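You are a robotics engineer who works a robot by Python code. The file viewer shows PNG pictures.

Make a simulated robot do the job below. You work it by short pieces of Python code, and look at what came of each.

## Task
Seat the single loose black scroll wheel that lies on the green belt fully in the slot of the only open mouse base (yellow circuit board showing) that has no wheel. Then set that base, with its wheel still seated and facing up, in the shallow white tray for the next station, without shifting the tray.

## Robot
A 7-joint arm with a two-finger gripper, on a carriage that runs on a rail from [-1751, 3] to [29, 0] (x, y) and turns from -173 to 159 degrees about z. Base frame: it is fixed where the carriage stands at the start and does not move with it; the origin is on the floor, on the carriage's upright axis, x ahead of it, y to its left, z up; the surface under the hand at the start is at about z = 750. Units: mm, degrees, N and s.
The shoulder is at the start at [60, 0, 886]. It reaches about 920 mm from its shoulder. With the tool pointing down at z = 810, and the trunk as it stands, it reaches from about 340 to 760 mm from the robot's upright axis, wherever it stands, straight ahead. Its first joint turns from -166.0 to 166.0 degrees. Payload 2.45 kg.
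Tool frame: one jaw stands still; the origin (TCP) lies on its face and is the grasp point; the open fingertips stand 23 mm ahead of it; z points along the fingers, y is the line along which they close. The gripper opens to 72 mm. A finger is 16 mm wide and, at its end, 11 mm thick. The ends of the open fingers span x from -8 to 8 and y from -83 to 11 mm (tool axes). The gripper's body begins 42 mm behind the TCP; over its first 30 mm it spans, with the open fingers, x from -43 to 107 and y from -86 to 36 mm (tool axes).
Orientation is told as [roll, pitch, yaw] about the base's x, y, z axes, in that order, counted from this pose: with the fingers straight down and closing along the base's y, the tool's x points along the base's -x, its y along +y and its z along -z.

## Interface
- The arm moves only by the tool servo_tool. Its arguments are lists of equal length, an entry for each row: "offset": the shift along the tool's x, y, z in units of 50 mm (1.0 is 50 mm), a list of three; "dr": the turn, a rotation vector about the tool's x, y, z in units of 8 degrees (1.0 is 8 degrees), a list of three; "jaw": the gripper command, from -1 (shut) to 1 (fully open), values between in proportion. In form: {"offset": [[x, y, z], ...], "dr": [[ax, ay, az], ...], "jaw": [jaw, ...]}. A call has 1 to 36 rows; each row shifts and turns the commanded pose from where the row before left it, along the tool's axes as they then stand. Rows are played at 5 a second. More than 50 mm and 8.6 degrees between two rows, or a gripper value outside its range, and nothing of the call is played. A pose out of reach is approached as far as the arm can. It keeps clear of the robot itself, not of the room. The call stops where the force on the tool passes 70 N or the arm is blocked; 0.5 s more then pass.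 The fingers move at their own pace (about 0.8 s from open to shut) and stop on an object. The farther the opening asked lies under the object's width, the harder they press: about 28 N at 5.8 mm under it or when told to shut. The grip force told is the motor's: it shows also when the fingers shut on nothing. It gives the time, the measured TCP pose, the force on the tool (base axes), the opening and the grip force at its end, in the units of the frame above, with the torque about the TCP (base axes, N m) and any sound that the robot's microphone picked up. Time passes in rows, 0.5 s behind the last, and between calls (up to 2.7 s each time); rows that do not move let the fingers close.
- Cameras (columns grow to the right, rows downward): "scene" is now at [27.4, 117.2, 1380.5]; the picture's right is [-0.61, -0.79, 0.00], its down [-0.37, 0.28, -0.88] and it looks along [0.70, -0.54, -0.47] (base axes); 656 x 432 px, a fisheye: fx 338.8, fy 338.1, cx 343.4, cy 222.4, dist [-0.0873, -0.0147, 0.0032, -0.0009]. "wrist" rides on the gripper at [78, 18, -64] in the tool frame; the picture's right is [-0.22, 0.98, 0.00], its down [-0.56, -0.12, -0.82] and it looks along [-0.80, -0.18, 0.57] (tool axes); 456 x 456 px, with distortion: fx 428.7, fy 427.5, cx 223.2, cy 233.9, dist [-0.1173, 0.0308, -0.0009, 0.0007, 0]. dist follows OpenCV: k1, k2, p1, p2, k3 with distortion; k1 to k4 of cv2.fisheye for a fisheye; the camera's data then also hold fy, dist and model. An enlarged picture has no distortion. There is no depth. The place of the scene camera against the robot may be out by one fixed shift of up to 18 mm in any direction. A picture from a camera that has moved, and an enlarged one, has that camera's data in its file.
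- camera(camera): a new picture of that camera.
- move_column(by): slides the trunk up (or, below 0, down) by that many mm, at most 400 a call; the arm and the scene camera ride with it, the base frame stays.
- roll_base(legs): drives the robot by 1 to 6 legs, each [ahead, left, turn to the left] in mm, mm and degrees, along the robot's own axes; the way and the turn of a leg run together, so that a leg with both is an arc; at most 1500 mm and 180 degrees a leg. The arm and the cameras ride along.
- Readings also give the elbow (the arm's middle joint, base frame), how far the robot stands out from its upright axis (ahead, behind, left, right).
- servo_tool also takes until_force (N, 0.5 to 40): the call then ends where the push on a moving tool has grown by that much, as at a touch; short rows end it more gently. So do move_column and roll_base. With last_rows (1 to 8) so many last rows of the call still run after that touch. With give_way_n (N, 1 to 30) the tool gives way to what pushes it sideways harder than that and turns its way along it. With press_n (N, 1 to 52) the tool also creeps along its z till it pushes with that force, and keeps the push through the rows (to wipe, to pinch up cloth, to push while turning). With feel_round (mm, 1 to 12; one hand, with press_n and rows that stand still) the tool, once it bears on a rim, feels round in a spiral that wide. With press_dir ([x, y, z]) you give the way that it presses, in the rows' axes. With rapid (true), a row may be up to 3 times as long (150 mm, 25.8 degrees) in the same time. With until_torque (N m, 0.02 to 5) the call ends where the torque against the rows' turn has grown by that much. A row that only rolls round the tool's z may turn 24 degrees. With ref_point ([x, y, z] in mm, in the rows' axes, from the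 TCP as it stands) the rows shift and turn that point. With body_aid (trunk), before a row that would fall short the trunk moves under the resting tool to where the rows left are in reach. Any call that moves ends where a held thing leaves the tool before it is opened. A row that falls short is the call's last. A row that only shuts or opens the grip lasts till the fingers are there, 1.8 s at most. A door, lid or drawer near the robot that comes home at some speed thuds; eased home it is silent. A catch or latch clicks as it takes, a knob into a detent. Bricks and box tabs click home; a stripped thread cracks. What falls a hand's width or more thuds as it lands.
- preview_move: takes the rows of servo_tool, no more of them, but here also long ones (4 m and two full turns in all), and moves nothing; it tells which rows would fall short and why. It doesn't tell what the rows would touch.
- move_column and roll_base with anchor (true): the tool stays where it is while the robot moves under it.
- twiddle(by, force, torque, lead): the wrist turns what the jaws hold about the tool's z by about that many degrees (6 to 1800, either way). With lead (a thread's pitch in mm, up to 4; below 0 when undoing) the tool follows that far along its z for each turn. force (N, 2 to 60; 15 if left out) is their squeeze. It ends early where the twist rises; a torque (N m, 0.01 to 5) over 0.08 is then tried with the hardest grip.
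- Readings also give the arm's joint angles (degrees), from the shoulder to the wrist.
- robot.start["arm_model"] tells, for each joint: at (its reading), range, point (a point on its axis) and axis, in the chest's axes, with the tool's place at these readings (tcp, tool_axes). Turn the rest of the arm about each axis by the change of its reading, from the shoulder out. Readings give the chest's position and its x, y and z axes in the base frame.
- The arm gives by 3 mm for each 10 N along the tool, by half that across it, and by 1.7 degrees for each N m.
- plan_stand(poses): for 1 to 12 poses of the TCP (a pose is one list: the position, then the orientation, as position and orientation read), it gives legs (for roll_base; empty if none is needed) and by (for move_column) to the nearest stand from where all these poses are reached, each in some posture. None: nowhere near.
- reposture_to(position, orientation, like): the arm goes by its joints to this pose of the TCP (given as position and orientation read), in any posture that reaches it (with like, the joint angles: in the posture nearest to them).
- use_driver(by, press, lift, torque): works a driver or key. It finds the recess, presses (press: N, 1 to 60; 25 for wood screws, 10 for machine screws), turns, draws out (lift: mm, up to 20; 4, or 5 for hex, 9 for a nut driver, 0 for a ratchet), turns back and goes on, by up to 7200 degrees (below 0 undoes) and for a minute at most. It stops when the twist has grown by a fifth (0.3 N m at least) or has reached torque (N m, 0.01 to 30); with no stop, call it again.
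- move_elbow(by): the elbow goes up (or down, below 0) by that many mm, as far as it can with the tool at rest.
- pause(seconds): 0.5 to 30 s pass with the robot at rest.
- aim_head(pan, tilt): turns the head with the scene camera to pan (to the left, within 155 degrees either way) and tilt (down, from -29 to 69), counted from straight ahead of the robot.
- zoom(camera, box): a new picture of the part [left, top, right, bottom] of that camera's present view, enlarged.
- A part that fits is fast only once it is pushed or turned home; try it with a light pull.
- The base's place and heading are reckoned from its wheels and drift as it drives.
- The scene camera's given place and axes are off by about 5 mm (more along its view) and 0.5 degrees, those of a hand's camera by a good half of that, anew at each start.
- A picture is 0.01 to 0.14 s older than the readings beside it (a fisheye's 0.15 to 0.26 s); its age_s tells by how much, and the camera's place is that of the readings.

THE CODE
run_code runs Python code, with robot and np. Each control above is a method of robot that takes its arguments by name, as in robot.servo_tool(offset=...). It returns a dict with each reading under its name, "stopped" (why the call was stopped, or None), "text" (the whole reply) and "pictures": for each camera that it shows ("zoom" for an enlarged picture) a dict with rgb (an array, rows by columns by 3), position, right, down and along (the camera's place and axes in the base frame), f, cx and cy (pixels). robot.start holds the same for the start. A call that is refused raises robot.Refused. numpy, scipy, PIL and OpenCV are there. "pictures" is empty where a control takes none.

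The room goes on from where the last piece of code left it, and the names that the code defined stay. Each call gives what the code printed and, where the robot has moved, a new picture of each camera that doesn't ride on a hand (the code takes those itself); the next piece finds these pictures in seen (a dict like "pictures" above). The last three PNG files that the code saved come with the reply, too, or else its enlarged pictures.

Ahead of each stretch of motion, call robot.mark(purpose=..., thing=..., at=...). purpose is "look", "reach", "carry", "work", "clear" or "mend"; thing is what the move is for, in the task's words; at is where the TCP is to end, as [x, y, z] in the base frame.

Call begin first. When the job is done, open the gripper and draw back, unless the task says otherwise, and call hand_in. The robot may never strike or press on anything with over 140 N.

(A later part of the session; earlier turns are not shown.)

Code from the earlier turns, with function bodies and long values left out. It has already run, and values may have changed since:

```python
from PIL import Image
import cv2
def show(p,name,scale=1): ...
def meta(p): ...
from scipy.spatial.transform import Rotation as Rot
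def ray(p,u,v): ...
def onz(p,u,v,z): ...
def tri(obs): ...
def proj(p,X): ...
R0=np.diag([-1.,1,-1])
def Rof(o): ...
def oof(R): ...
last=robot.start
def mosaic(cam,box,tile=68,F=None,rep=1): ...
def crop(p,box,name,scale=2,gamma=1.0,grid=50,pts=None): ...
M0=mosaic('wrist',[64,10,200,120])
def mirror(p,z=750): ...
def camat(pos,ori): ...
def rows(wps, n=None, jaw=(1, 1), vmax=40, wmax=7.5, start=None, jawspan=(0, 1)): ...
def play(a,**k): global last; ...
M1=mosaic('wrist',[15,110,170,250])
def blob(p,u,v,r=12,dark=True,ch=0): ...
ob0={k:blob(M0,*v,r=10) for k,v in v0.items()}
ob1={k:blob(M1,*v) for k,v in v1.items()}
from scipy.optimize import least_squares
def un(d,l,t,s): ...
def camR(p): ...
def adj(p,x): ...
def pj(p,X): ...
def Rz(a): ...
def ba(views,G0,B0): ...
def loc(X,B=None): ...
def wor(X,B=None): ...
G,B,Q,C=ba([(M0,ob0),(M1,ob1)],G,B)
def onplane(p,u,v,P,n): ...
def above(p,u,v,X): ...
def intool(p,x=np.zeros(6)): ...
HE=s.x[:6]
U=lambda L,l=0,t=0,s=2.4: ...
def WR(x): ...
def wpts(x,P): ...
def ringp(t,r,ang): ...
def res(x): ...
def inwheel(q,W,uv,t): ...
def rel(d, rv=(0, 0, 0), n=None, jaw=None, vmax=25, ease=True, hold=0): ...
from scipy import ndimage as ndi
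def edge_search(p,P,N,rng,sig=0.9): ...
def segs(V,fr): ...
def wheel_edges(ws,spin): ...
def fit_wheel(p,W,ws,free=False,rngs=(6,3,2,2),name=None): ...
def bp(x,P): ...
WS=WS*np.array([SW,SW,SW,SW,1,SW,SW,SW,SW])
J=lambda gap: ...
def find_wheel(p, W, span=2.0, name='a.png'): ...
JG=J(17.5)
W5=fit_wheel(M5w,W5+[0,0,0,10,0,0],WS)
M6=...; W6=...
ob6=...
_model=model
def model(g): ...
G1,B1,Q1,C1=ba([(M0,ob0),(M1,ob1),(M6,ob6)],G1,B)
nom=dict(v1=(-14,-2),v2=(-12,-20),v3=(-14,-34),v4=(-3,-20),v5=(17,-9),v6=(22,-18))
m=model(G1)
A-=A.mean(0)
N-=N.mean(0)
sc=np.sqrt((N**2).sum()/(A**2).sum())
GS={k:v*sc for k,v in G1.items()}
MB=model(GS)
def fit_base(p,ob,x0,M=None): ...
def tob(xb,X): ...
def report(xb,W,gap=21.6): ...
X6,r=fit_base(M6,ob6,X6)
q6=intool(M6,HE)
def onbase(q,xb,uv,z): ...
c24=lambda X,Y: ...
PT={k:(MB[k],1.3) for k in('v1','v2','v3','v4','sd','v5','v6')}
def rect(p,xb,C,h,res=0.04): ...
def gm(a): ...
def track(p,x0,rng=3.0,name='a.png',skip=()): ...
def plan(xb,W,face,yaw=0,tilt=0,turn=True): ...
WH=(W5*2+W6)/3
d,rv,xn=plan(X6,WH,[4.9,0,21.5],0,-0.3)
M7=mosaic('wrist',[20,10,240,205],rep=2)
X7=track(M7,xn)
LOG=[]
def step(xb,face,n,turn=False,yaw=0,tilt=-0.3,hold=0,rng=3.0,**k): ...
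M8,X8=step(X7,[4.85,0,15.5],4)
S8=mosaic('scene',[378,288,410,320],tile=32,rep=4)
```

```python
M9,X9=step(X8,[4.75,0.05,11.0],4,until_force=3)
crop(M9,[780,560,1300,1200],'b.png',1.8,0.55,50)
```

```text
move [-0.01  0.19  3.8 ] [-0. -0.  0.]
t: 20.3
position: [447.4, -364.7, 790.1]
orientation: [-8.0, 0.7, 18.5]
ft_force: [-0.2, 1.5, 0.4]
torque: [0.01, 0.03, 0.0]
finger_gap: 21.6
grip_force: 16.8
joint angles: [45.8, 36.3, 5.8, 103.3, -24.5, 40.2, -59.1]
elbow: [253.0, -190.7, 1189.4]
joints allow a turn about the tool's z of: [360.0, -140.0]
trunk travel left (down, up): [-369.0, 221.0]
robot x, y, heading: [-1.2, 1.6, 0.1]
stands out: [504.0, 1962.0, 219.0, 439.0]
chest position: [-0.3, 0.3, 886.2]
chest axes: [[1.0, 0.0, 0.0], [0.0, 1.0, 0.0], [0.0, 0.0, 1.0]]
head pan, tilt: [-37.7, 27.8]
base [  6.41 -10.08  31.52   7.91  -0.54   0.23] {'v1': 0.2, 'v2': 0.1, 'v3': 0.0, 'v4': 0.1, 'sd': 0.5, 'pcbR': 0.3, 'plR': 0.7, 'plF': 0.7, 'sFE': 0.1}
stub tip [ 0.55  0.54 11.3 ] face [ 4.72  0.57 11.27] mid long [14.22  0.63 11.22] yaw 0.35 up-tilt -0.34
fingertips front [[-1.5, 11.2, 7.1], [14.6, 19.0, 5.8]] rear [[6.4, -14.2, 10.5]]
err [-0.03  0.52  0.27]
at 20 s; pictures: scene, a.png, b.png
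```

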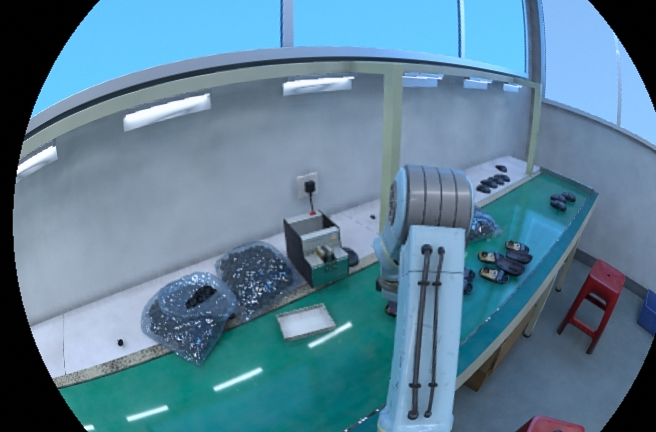

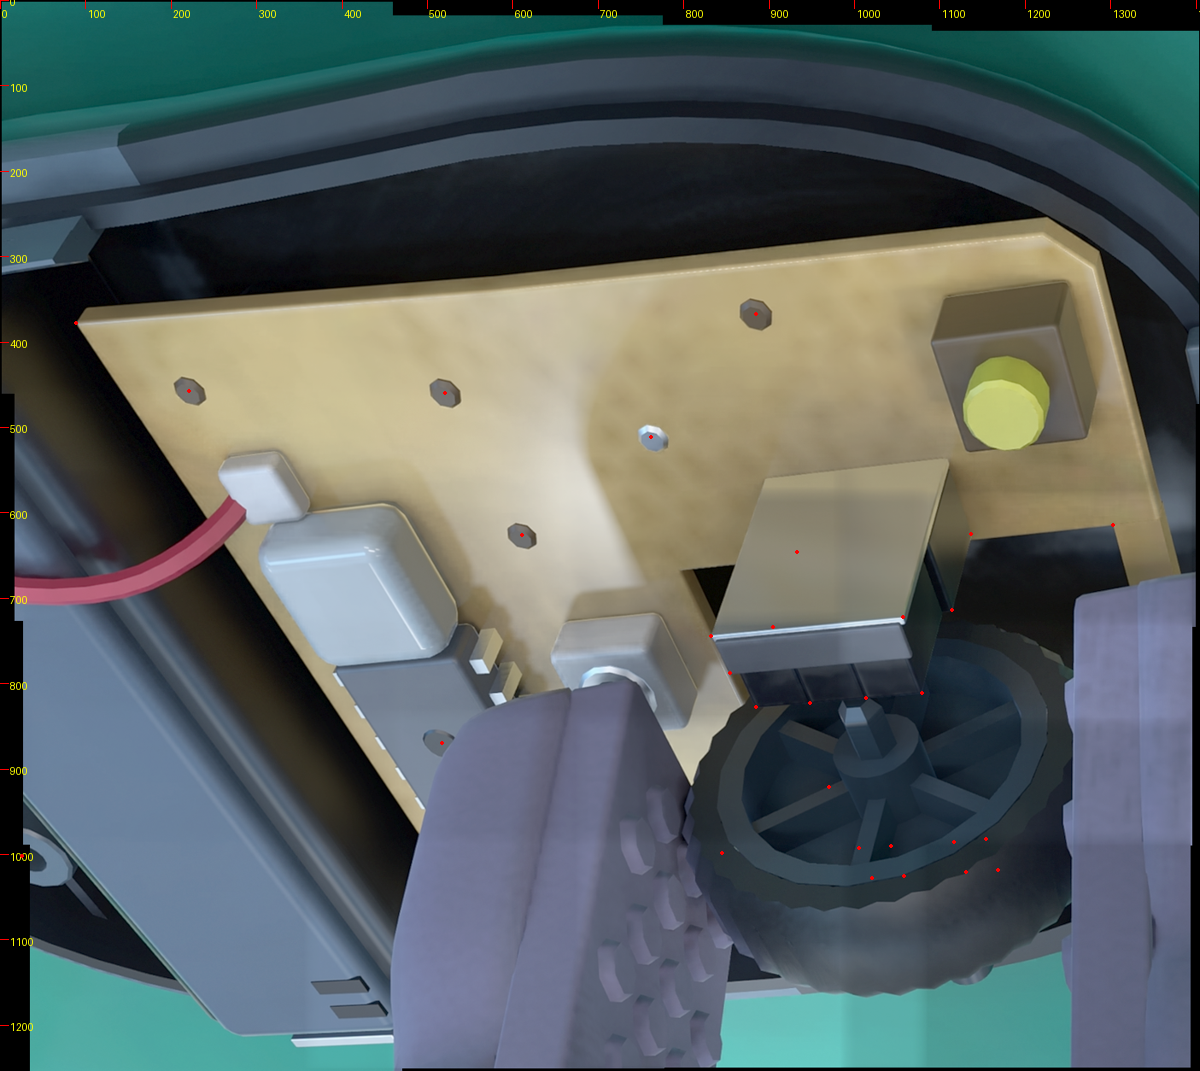

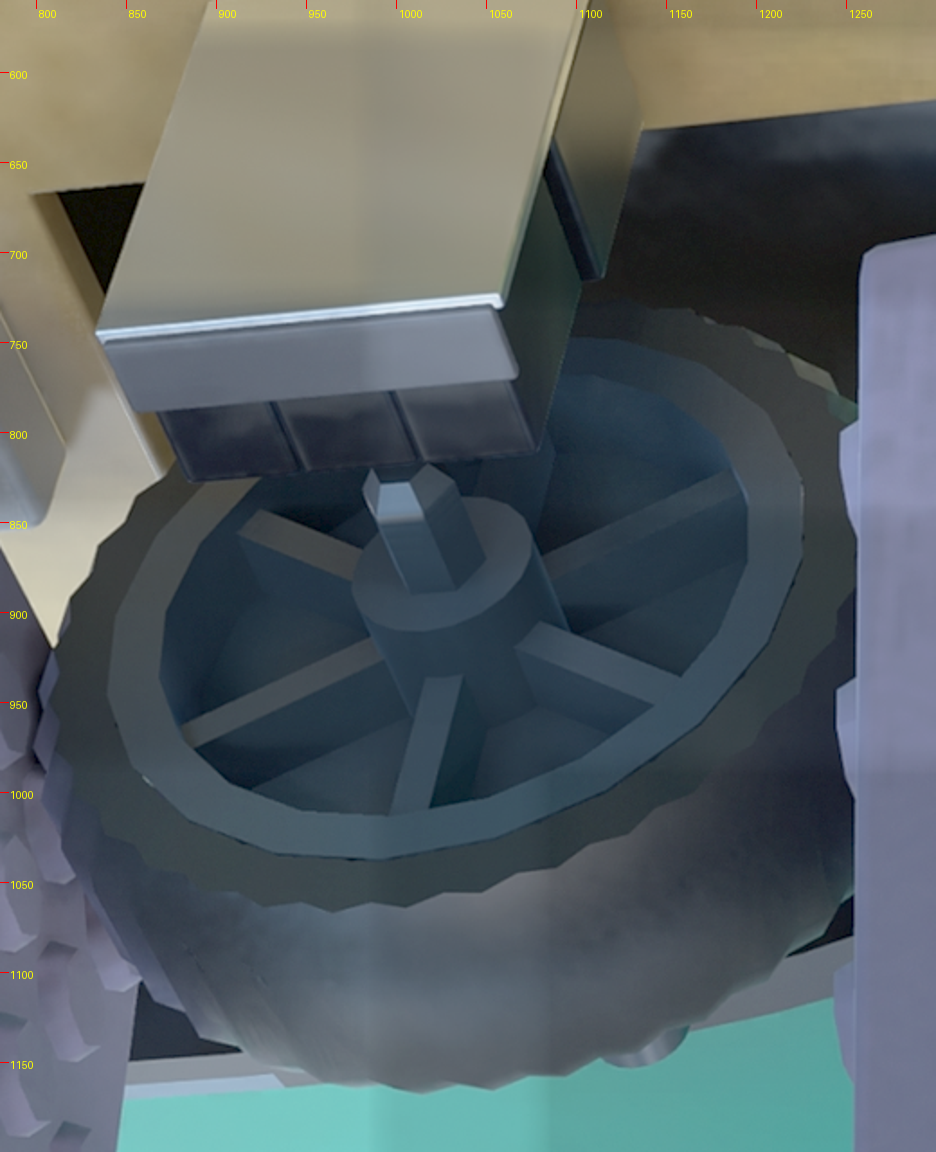

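```python
M10,X10=step(X9,[4.65,-0.05,7.6],4,until_force=3,rng=4.0)
W10=fit_wheel(M10,WH,WS,rngs=(3,2,2),name='b.png')
```

```text
move [ 0.04 -0.11  3.72] [-0.  0.  0.]
t: 21.3
position: [447.7, -364.4, 786.2]
orientation: [-8.0, 0.7, 18.5]
ft_force: [0.5, -1.3, -0.1]
torque: [0.0, -0.04, -0.02]
finger_gap: 21.6
grip_force: 17.3
joint angles: [45.8, 36.7, 5.7, 103.4, -24.5, 39.7, -58.9]
elbow: [253.9, -194.3, 1188.3]
joints allow a turn about the tool's z of: [360.0, -140.0]
trunk travel left (down, up): [-369.0, 221.0]
robot x, y, heading: [-1.2, 1.6, 0.1]
stands out: [504.0, 1962.0, 218.0, 439.0]
chest position: [-0.3, 0.3, 886.2]
chest axes: [[1.0, 0.0, 0.0], [0.0, 1.0, 0.0], [0.0, 0.0, 1.0]]
head pan, tilt: [-37.7, 27.8]
base [  6.66 -10.25  28.28   7.95  -0.52   0.2 ] {'v1': 0.2, 'v2': 0.1, 'v3': 0.0, 'v4': 0.1, 'sd': 0.5, 'pcbR': 0.2, 'plR': 0.4, 'plF': 0.6, 'sFE': 0.3}
stub tip [0.77 0.27 8.06] face [4.94 0.29 8.03] mid long [14.44  0.36  7.98] yaw 0.38 up-tilt -0.33
fingertips front [[-1.3, 10.9, 3.8], [14.8, 18.7, 2.6]] rear [[6.7, -14.5, 7.3]]
err [0.29 0.34 0.43]
wheel n 314 med 0.13 [  1.8  -11.03  20.17  22.71  -0.41   0.63]
at 21 s; pictures: scene, a.png, b.png
```

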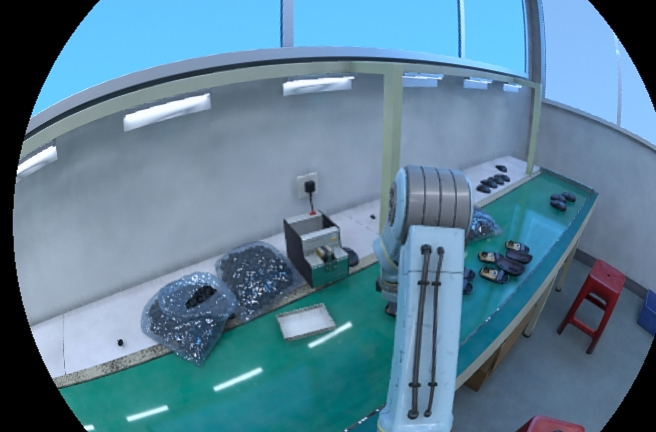

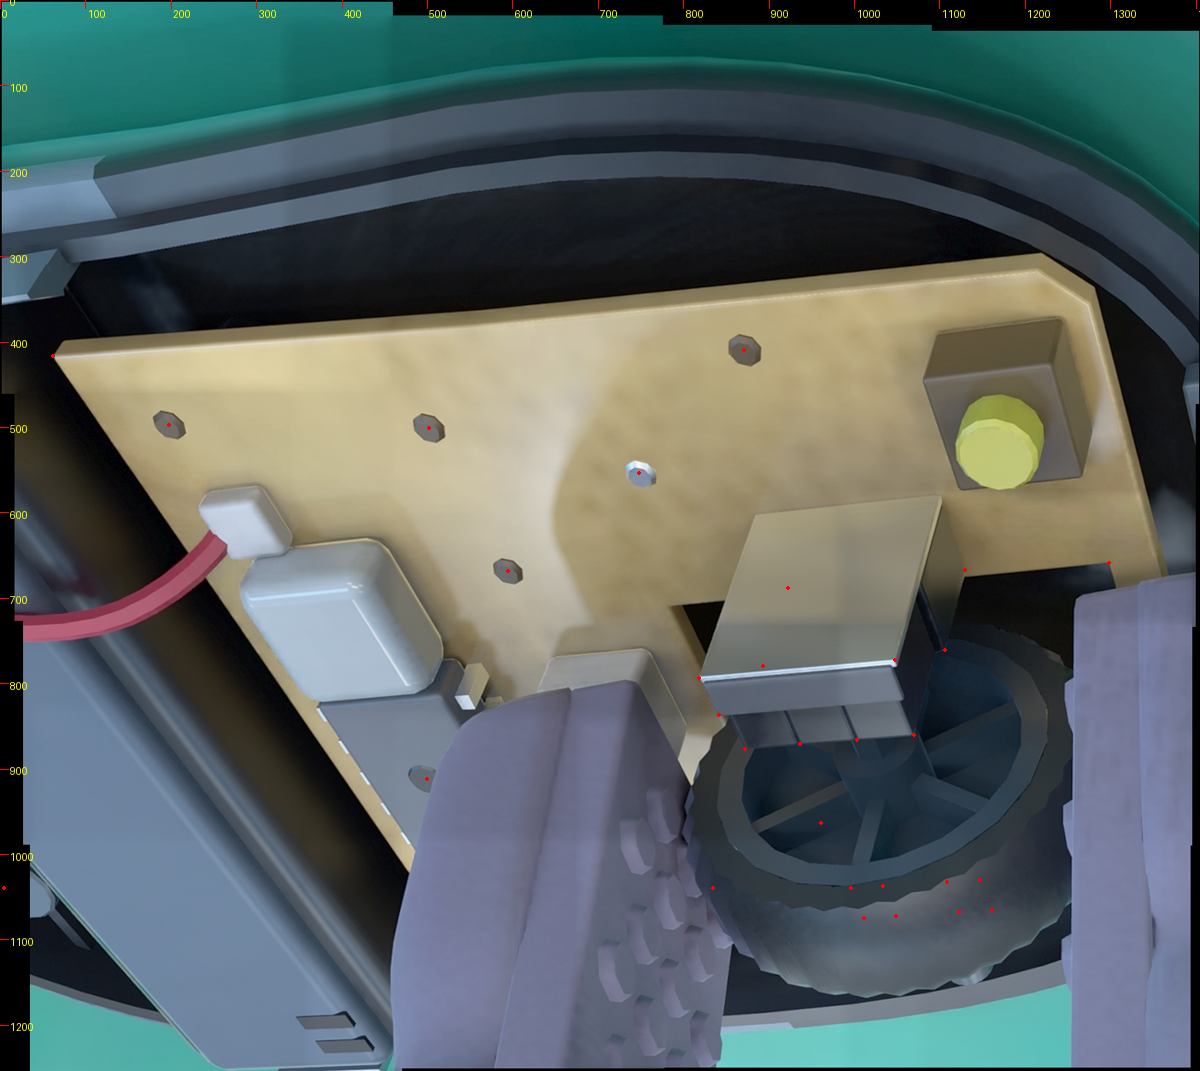

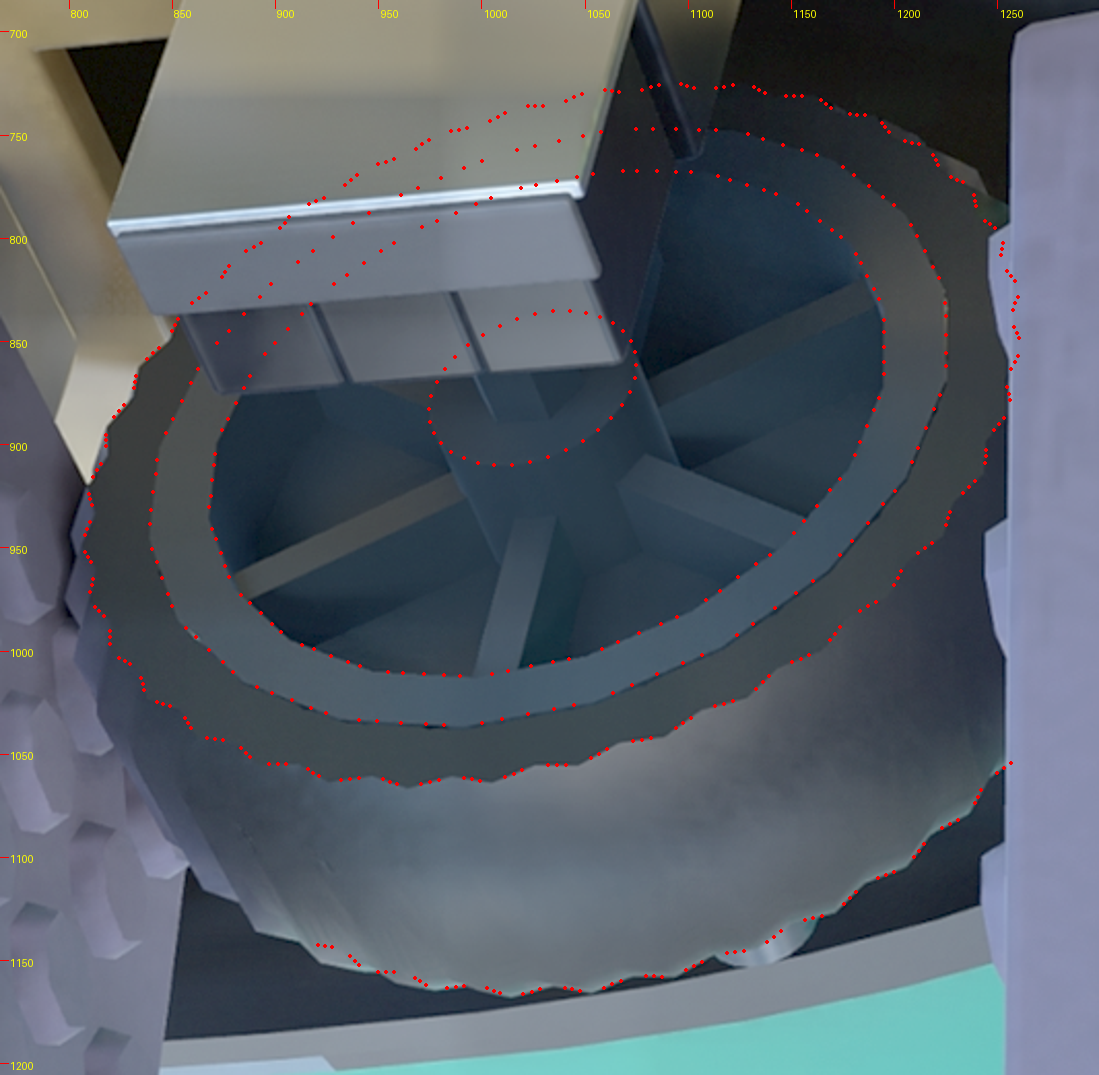

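```python
S10=mosaic('scene',[378,288,410,320],tile=32,rep=4)
robot.mark(purpose='work',thing='seat the scroll wheel in the slot: axle stub into the encoder socket',at=[444,-366,786])
M11,X11=step(X10,[3.9,-0.05,7.3],2,until_force=4,rng=2.0)
```

```text
move [ 1.04 -0.24  0.78] [-0.  0.  0.]
t: 22.2
position: [446.0, -364.8, 785.7]
orientation: [-7.9, 0.8, 18.5]
ft_force: [0.5, -0.6, 2.5]
torque: [-0.07, -0.05, 0.02]
finger_gap: 21.6
grip_force: 16.7
joint angles: [45.9, 36.7, 5.7, 103.4, -24.5, 39.9, -59.0]
elbow: [253.9, -194.3, 1188.3]
joints allow a turn about the tool's z of: [360.0, -140.0]
trunk travel left (down, up): [-369.0, 221.0]
robot x, y, heading: [-1.2, 1.6, 0.1]
stands out: [504.0, 1962.0, 218.0, 439.0]
chest position: [-0.3, 0.3, 886.3]
chest axes: [[1.0, 0.0, 0.0001], [0.0, 1.0, 0.0], [-0.0001, 0.0, 1.0]]
head pan, tilt: [-37.7, 27.8]
base [ 6.2  -9.96 27.67  7.99 -0.48  0.19] {'v1': 0.2, 'v2': 0.1, 'v3': 0.0, 'v4': 0.1, 'sd': 0.6, 'pcbR': 0.1, 'plR': 0.5, 'plF': 0.6}
stub tip [ 0.3  -0.09  7.5 ] face [ 4.47 -0.06  7.48] mid long [13.97  0.01  7.43] yaw 0.40 up-tilt -0.29
fingertips front [[-1.7, 10.5, 3.3], [14.3, 18.4, 2.0]] rear [[6.2, -14.9, 6.8]]
err [ 0.57 -0.01  0.18]
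at 22 s; pictures: scene, a.png
```

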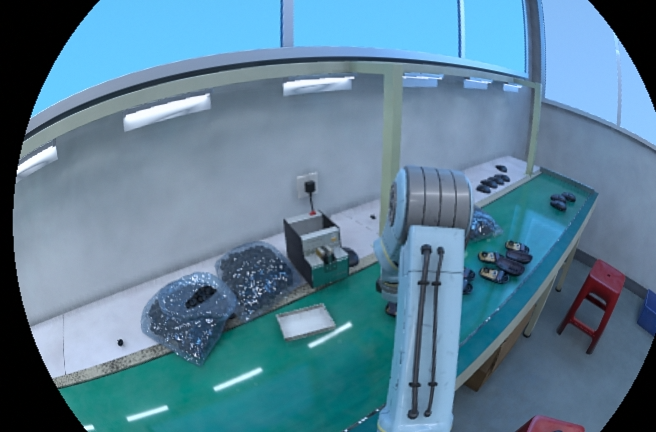

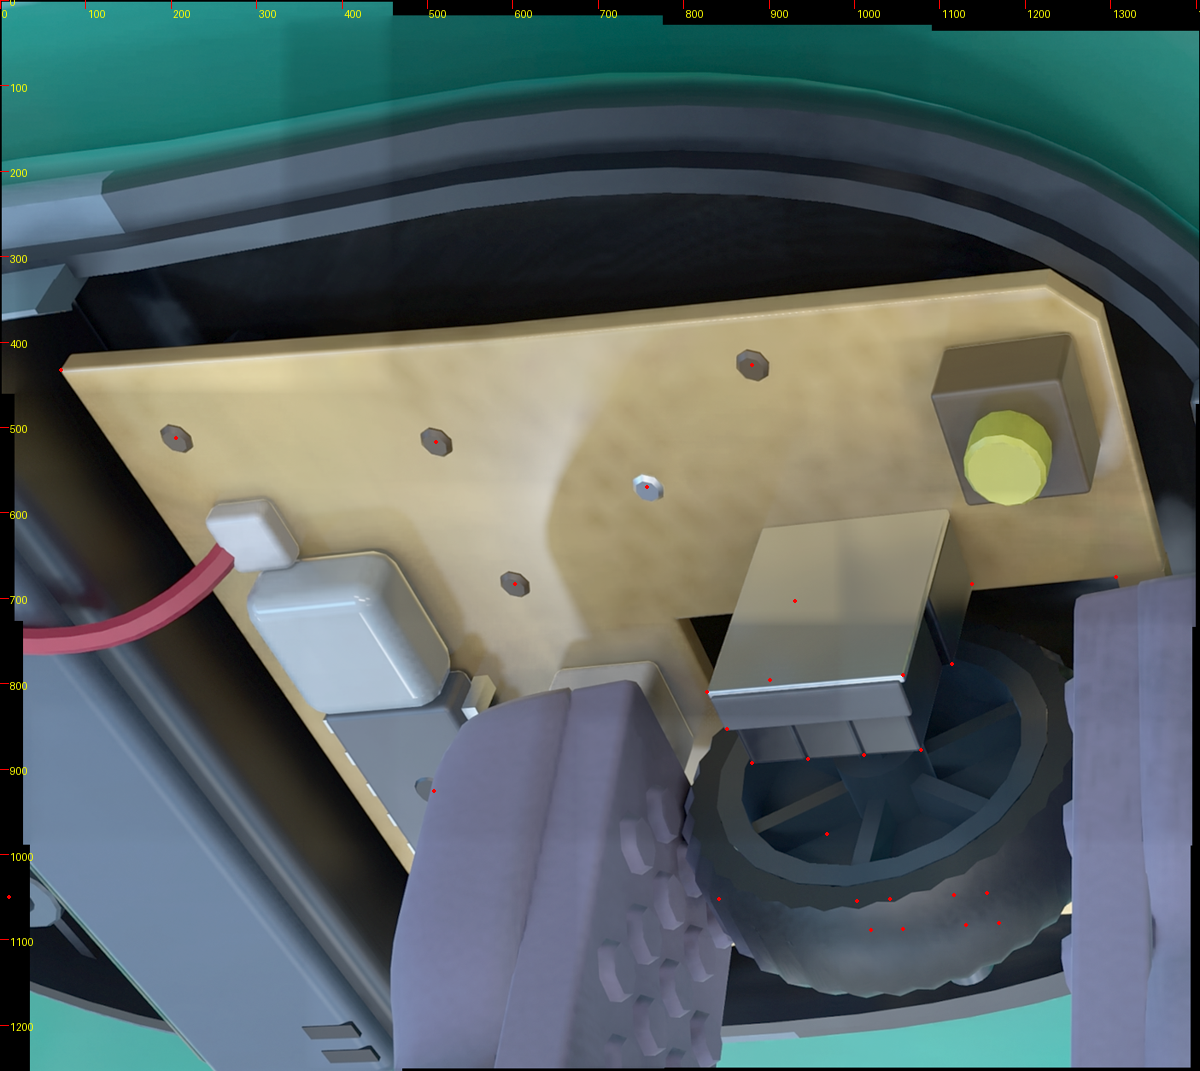

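```python
M12,X12=step(X11,[0.75,-0.03,7.52],5,until_force=6,rng=4.0,hold=2)
W12=fit_wheel(M12,WH,WS,rngs=(4,3,2,2),name='b.png');report(X12,W12)
S12=mosaic('scene',[378,288,410,320],tile=32,rep=4)
Image.fromarray(np.concatenate([S10['rgb'][300:450,240:370],S12['rgb'][300:450,240:370]],1)).resize((1300,750),Image.BICUBIC).save('c.png')
```

```text
move [ 3.72  0.01 -0.01] [-0.  0.  0.]
t: 24.0
position: [443.6, -366.6, 786.5]
orientation: [-7.9, 0.7, 18.7]
ft_force: [1.3, 1.1, 3.0]
mean force: [1.73, 0.87, 3.04]
torque: [0.0, -0.06, 0.02]
finger_gap: 21.6
grip_force: 16.6
joint angles: [46.3, 36.6, 5.8, 103.6, -24.4, 39.9, -59.6]
elbow: [252.0, -192.3, 1190.1]
joints allow a turn about the tool's z of: [360.0, -140.0]
trunk travel left (down, up): [-369.0, 221.0]
robot x, y, heading: [-1.2, 1.6, 0.1]
stands out: [501.0, 1962.0, 219.0, 441.0]
chest position: [-0.3, 0.4, 886.2]
chest axes: [[1.0, 0.0, 0.0], [0.0, 1.0, -0.0002], [0.0, 0.0002, 1.0]]
head pan, tilt: [-37.7, 27.8]
base [  4.67 -10.09  27.66   7.71  -0.78   0.37] {'v1': 0.3, 'v2': 0.1, 'v3': 0.1, 'v4': 0.2, 'sd': 0.5, 'pcbR': 0.2, 'plR': 0.8, 'plF': 0.3, 'stR': 1.0}
stub tip [-1.19  0.01  7.49] face [2.98 0.03 7.45] mid long [12.48  0.06  7.36] yaw 0.18 up-tilt -0.56
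fingertips front [[-3.2, 10.7, 3.3], [12.9, 18.5, 2.0]] rear [[4.6, -14.8, 6.6]]
err [ 2.23  0.06 -0.07]
wheel n 308 med 0.12 [  1.77 -11.04  20.2   22.73  -0.43   0.63]
stub tip [-1.17  0.03  7.52] face [3.   0.04 7.49] mid long [12.5   0.08  7.43] yaw 0.21 up-tilt -0.38
fingertips front [[-3.2, 10.7, 3.3], [12.9, 18.5, 2.0]] rear [[4.6, -14.8, 6.6]]
at 24 s; pictures: scene, a.png, b.png, c.png
```

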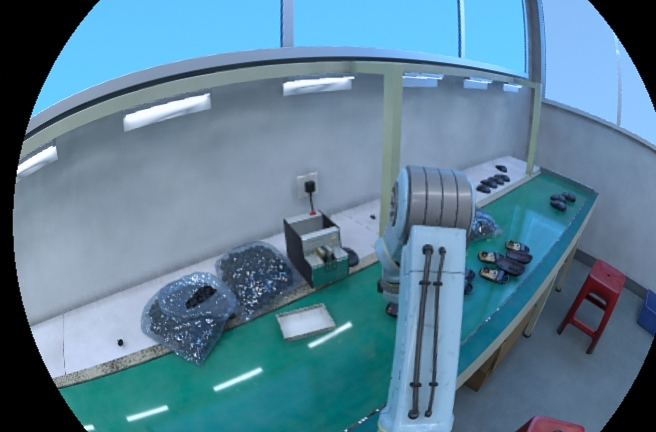

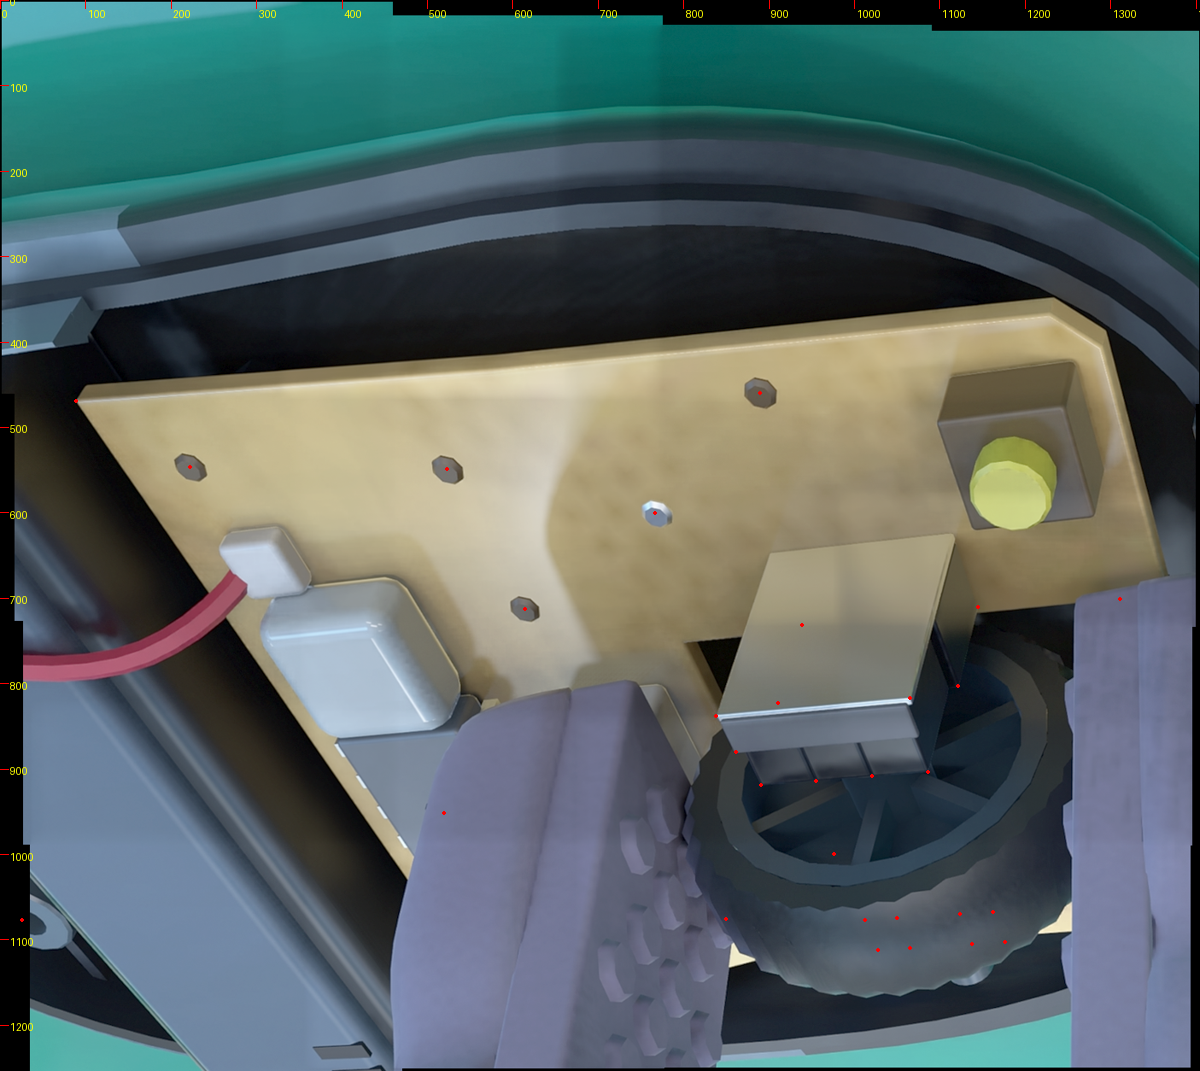

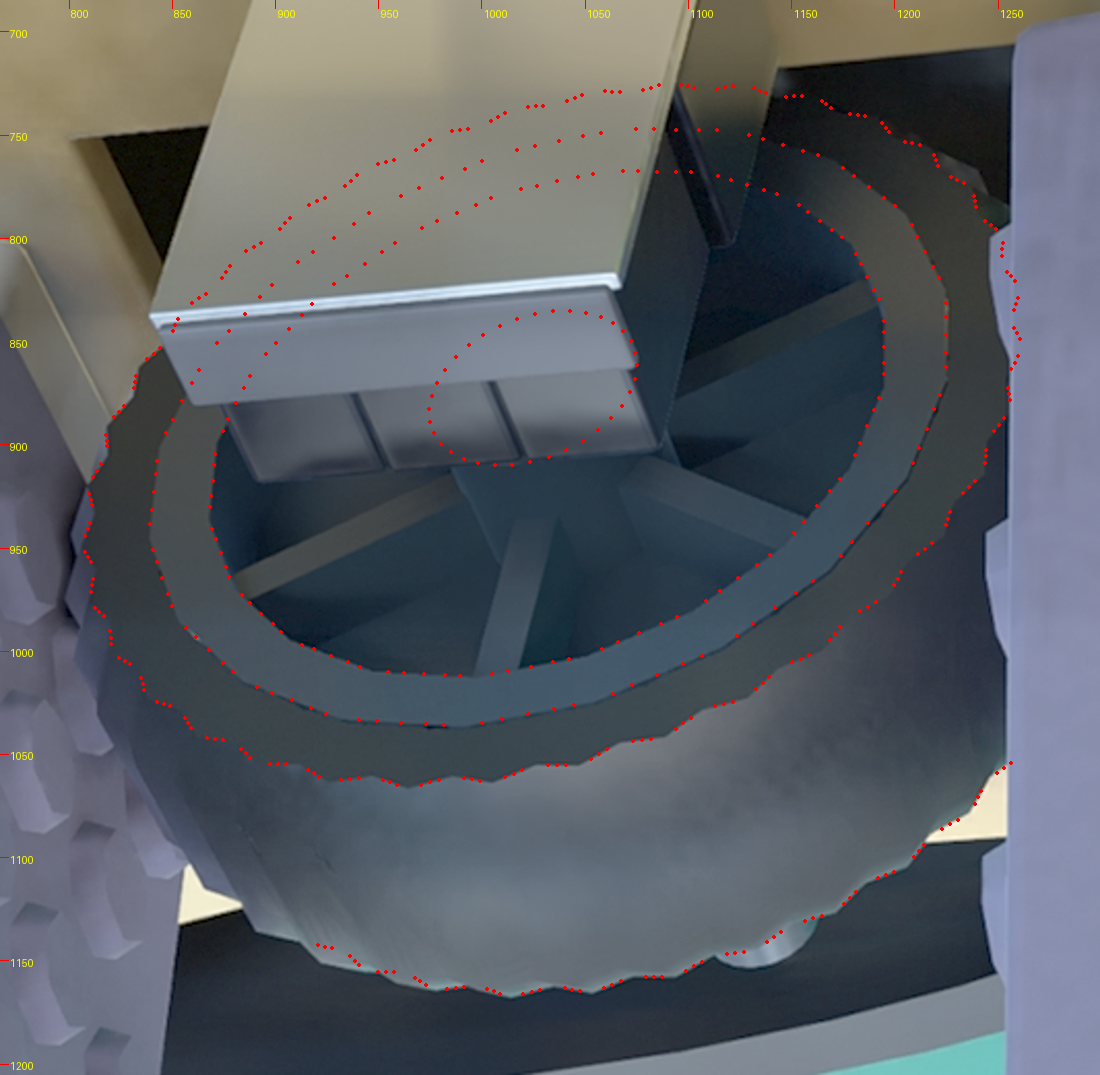

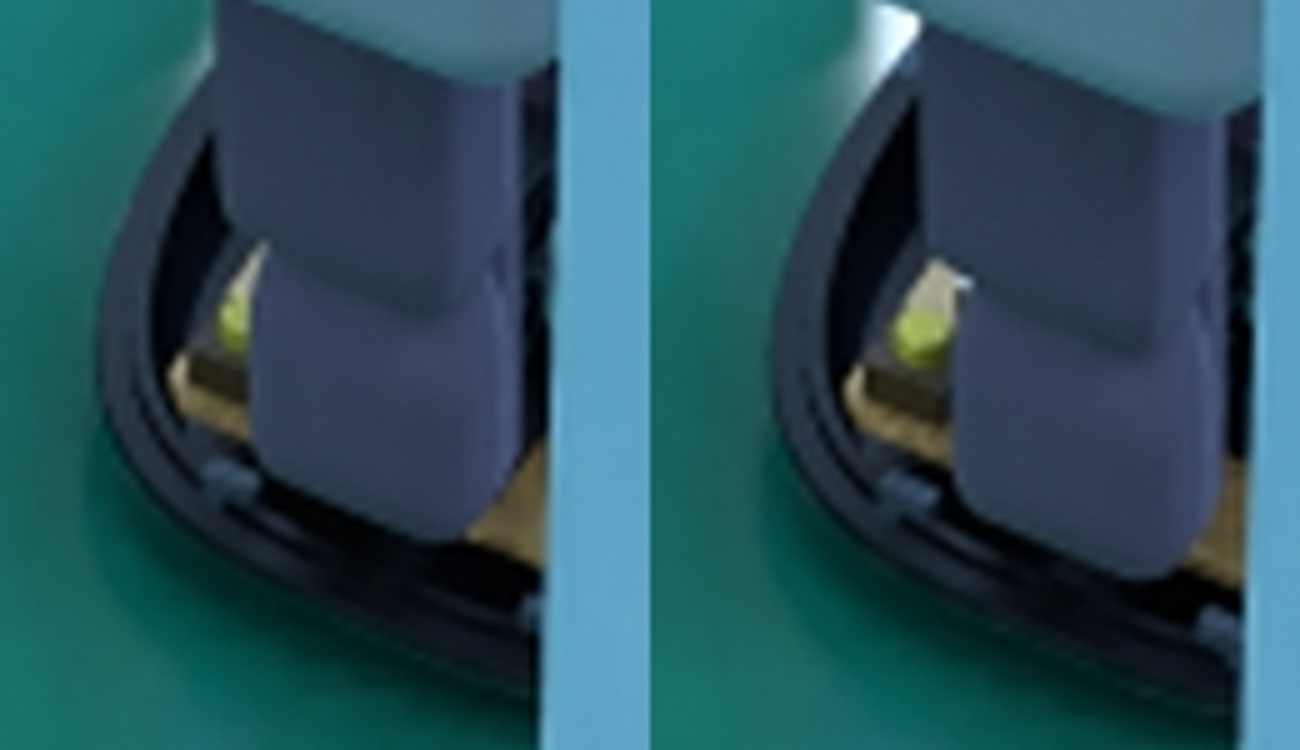

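```python
def bmove(xb,dl,n,hold=2,rng=3.5,ease=True,**k):
    d=R0@WR(xb)@np.array(dl,float)
    play(rel(d,n=n,jaw=JG,hold=hold,ease=ease),**k)
    M=mosaic('wrist',[20,30,240,205],rep=2)
    X=track(M,xb,rng);W=fit_wheel(M,WH,WS,rngs=(4,3,2,2));report(X,W)
    if 'mean force' in last: print('force in base axes',np.array(last['mean force'])@Rz(19))
    return M,X,W
def sshift(Sa,Sb):
    g=lambda a:gm(cv2.resize(a,None,fx=4,fy=4,interpolation=cv2.INTER_CUBIC).astype(np.float32))
    T=g(Sa['rgb'][362:420,252:286]);I=g(Sb['rgb'][332:450,232:336]);R=cv2.matchTemplate(I,T,cv2.TM_CCOEFF_NORMED);j,i=np.unravel_index(R.argmax(),R.shape)
    du,dv=i/4-20,j/4-30;print('base slid',(onz(Sb,275+du,385+dv,760)-onz(Sa,275,385,760))@Rz(19),R.max())
sshift(S10,S12)
M13,X13,W13=bmove(X12,[0,0,0.55],1,hold=3)
```

```text
base slid [-1.91  0.38  0.  ] 0.9459515
t: 24.9
position: [443.3, -366.8, 786.5]
orientation: [-7.8, 0.8, 18.7]
ft_force: [1.6, 1.9, 3.2]
mean force: [1.14, 1.47, 3.0]
torque: [0.0, -0.01, 0.02]
finger_gap: 21.6
grip_force: 16.2
joint angles: [46.3, 36.6, 5.8, 103.6, -24.5, 40.0, -59.6]
elbow: [251.7, -193.0, 1188.6]
joints allow a turn about the tool's z of: [360.0, -140.0]
trunk travel left (down, up): [-369.0, 221.0]
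robot x, y, heading: [-1.2, 1.6, 0.1]
stands out: [501.0, 1962.0, 219.0, 441.0]
chest position: [-0.3, 0.4, 886.2]
chest axes: [[1.0, 0.0, 0.0], [0.0, 1.0, -0.0002], [0.0, 0.0002, 1.0]]
head pan, tilt: [-37.7, 27.8]
base [  4.64 -10.06  27.65   7.7   -0.8    0.47] {'v1': 0.3, 'v2': 0.1, 'v3': 0.2, 'v4': 0.3, 'sd': 0.6, 'pcbR': 0.1, 'plR': 0.9, 'plF': 0.4, 'stR': 1.1}
wheel n 303 med 0.13 [  1.77 -11.04  20.2   22.75  -0.42   0.63]
stub tip [-1.2  -0.    7.51] face [2.97 0.01 7.48] mid long [12.47  0.02  7.41] yaw 0.11 up-tilt -0.39
fingertips front [[-3.2, 10.6, 3.3], [12.9, 18.4, 2.0]] rear [[4.6, -14.8, 6.6]]
force in base axes [1.56 1.02 3.  ]
at 25 s; pictures: scene, a.png
```

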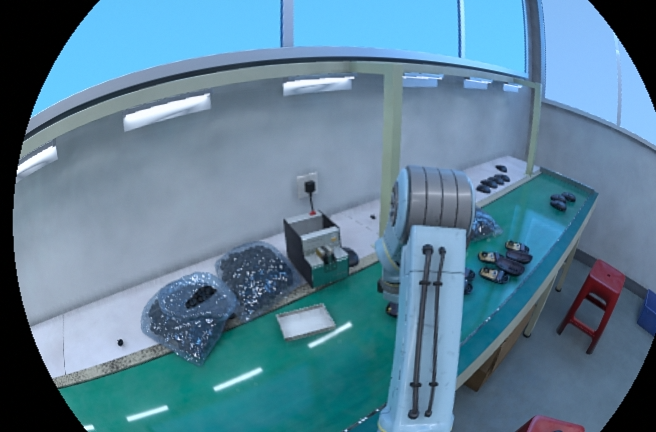

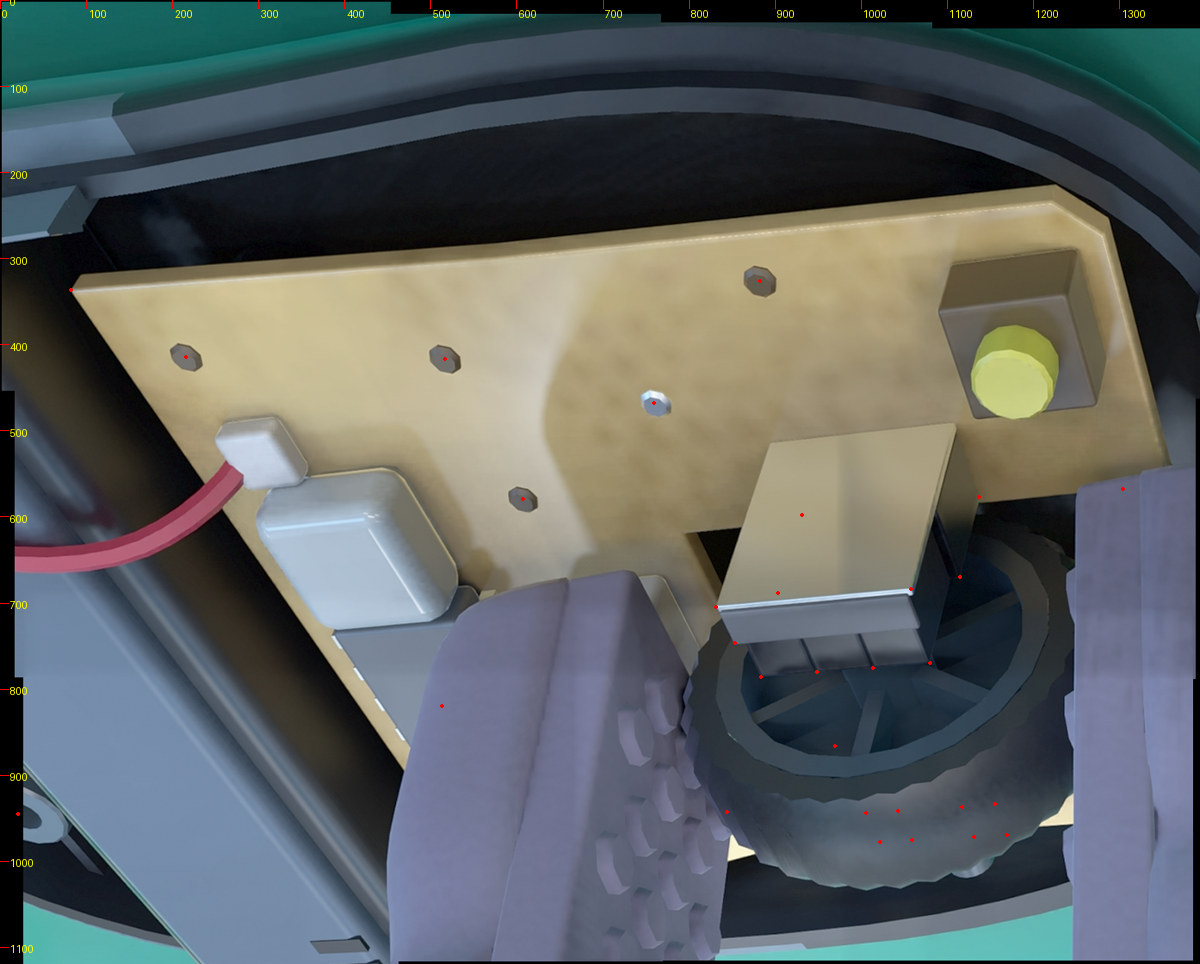

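```python
M14,X14,W14=bmove(X13,[0,0.1,0.6],1,hold=3)
```

```text
t: 25.8
position: [441.6, -366.5, 787.4]
orientation: [-7.8, 0.8, 18.7]
ft_force: [-1.0, 0.6, 0.8]
mean force: [-0.19, 0.07, 0.51]
torque: [0.0, 0.01, 0.02]
finger_gap: 21.6
grip_force: 16.6
joint angles: [46.4, 36.6, 5.8, 103.5, -24.5, 40.0, -59.6]
elbow: [251.7, -193.0, 1188.6]
joints allow a turn about the tool's z of: [360.0, -140.0]
trunk travel left (down, up): [-369.0, 221.0]
robot x, y, heading: [-1.2, 1.6, 0.1]
stands out: [500.0, 1961.0, 218.0, 442.0]
chest position: [-0.3, 0.3, 886.2]
chest axes: [[1.0, -0.0001, 0.0], [0.0001, 1.0, 0.0], [0.0, 0.0, 1.0]]
head pan, tilt: [-37.7, 27.8]
base [ 4.71 -9.98 27.78  7.61 -0.9   1.08] {'v1': 0.3, 'v2': 0.1, 'v3': 0.2, 'v4': 0.2, 'sd': 0.5, 'eTR': 0.7, 'pcbR': 0.1, 'plR': 0.8, 'plF': 0.6, 'stR': 1.3}
wheel n 304 med 0.14 [  1.77 -11.04  20.2   22.74  -0.41   0.62]
stub tip [-1.14 -0.07  7.65] face [ 3.03 -0.11  7.62] mid long [12.53 -0.19  7.55] yaw -0.52 up-tilt -0.42
fingertips front [[-3.0, 10.6, 3.5], [13.1, 18.2, 2.2]] rear [[4.5, -14.9, 6.8]]
force in base axes [-0.16  0.13  0.51]
at 26 s; pictures: scene, a.png
```

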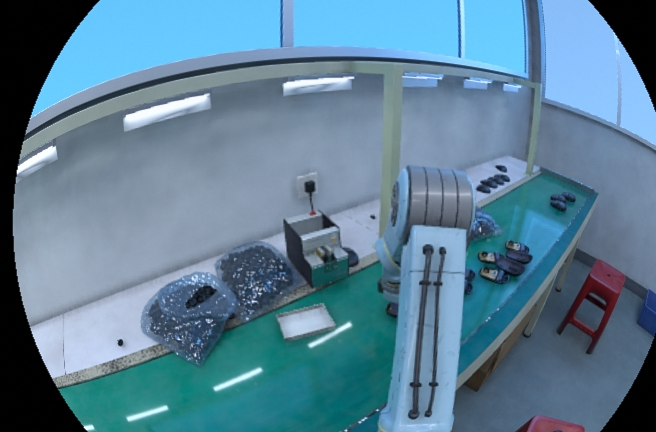

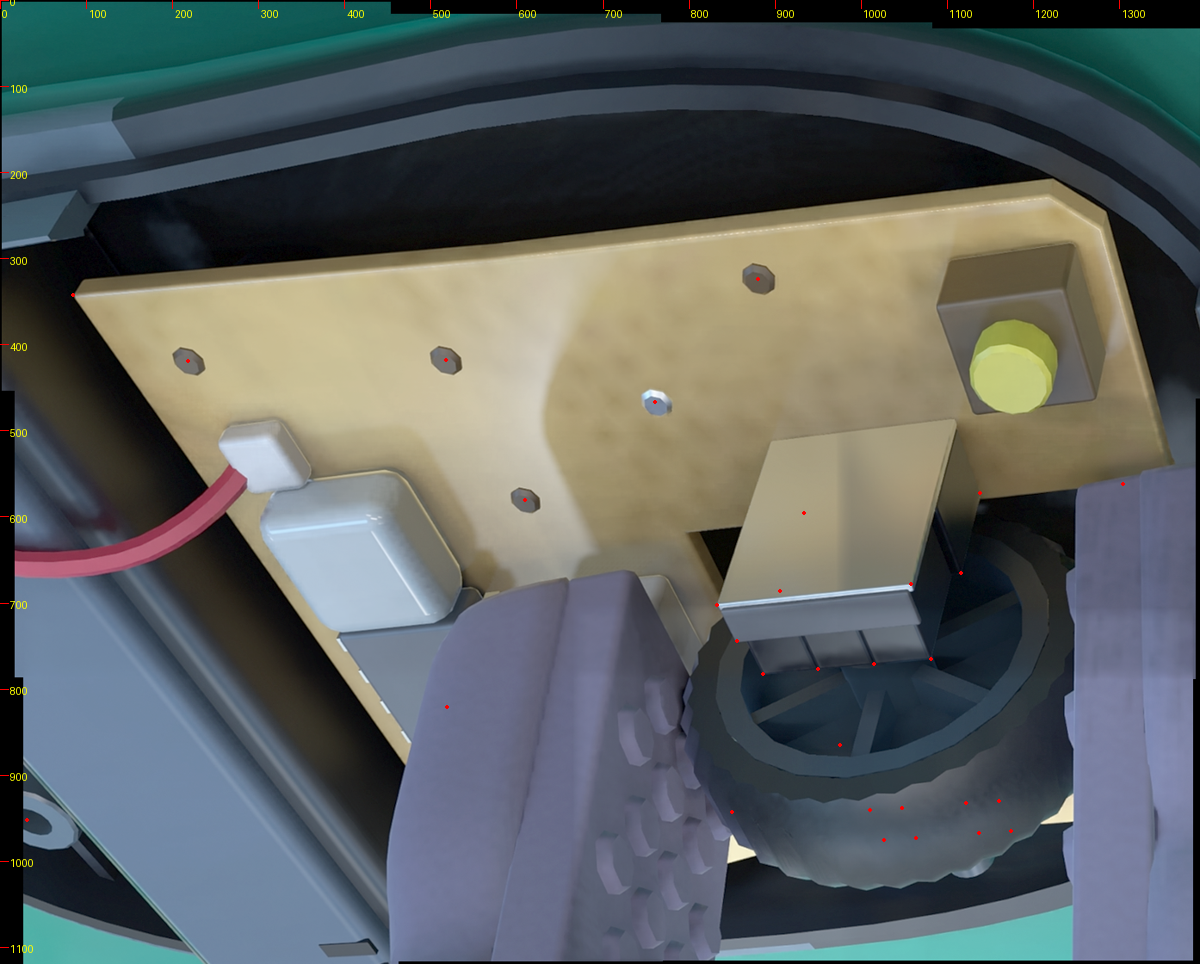

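```python
S14=mosaic('scene',[378,288,410,320],tile=32,rep=4);sshift(S10,S14)
M15,X15,W15=bmove(X14,[-1.2,0.05,0],2,hold=2,ease=False)
S15=mosaic('scene',[378,288,410,320],tile=32,rep=4);sshift(S10,S15)
```

```text
base slid [-3.73  0.13  0.  ] 0.9633057
t: 26.7
position: [441.8, -366.5, 787.4]
orientation: [-7.8, 0.8, 18.7]
ft_force: [0.5, 0.5, 0.4]
mean force: [-0.06, 0.08, 0.46]
torque: [0.0, 0.0, 0.0]
finger_gap: 21.6
grip_force: 16.6
joint angles: [46.4, 36.6, 5.8, 103.5, -24.5, 40.0, -59.6]
elbow: [251.7, -193.0, 1188.6]
joints allow a turn about the tool's z of: [360.0, -140.0]
trunk travel left (down, up): [-369.0, 221.0]
robot x, y, heading: [-1.2, 1.6, 0.1]
stands out: [501.0, 1962.0, 219.0, 442.0]
chest position: [-0.3, 0.3, 886.2]
chest axes: [[1.0, 0.0, 0.0], [0.0, 1.0, 0.0], [0.0, 0.0, 1.0]]
head pan, tilt: [-37.7, 27.8]
base [ 4.92 -9.92 27.77  7.63 -0.87  1.07] {'v1': 0.3, 'v2': 0.1, 'v3': 0.2, 'v4': 0.2, 'sd': 0.6, 'eTR': 0.6, 'pcbR': 0.2, 'plR': 0.9, 'plF': 0.6, 'stR': 1.4}
wheel n 306 med 0.13 [  1.78 -11.04  20.19  22.75  -0.42   0.62]
stub tip [-0.93 -0.13  7.64] face [ 3.24 -0.17  7.62] mid long [12.74 -0.25  7.55] yaw -0.51 up-tilt -0.39
fingertips front [[-2.8, 10.5, 3.4], [13.3, 18.1, 2.2]] rear [[4.7, -15.0, 6.7]]
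force in base axes [-0.03  0.1   0.46]
base slid [-3.55  0.06  0.  ] 0.95103997
at 27 s; pictures: scene, a.png
```

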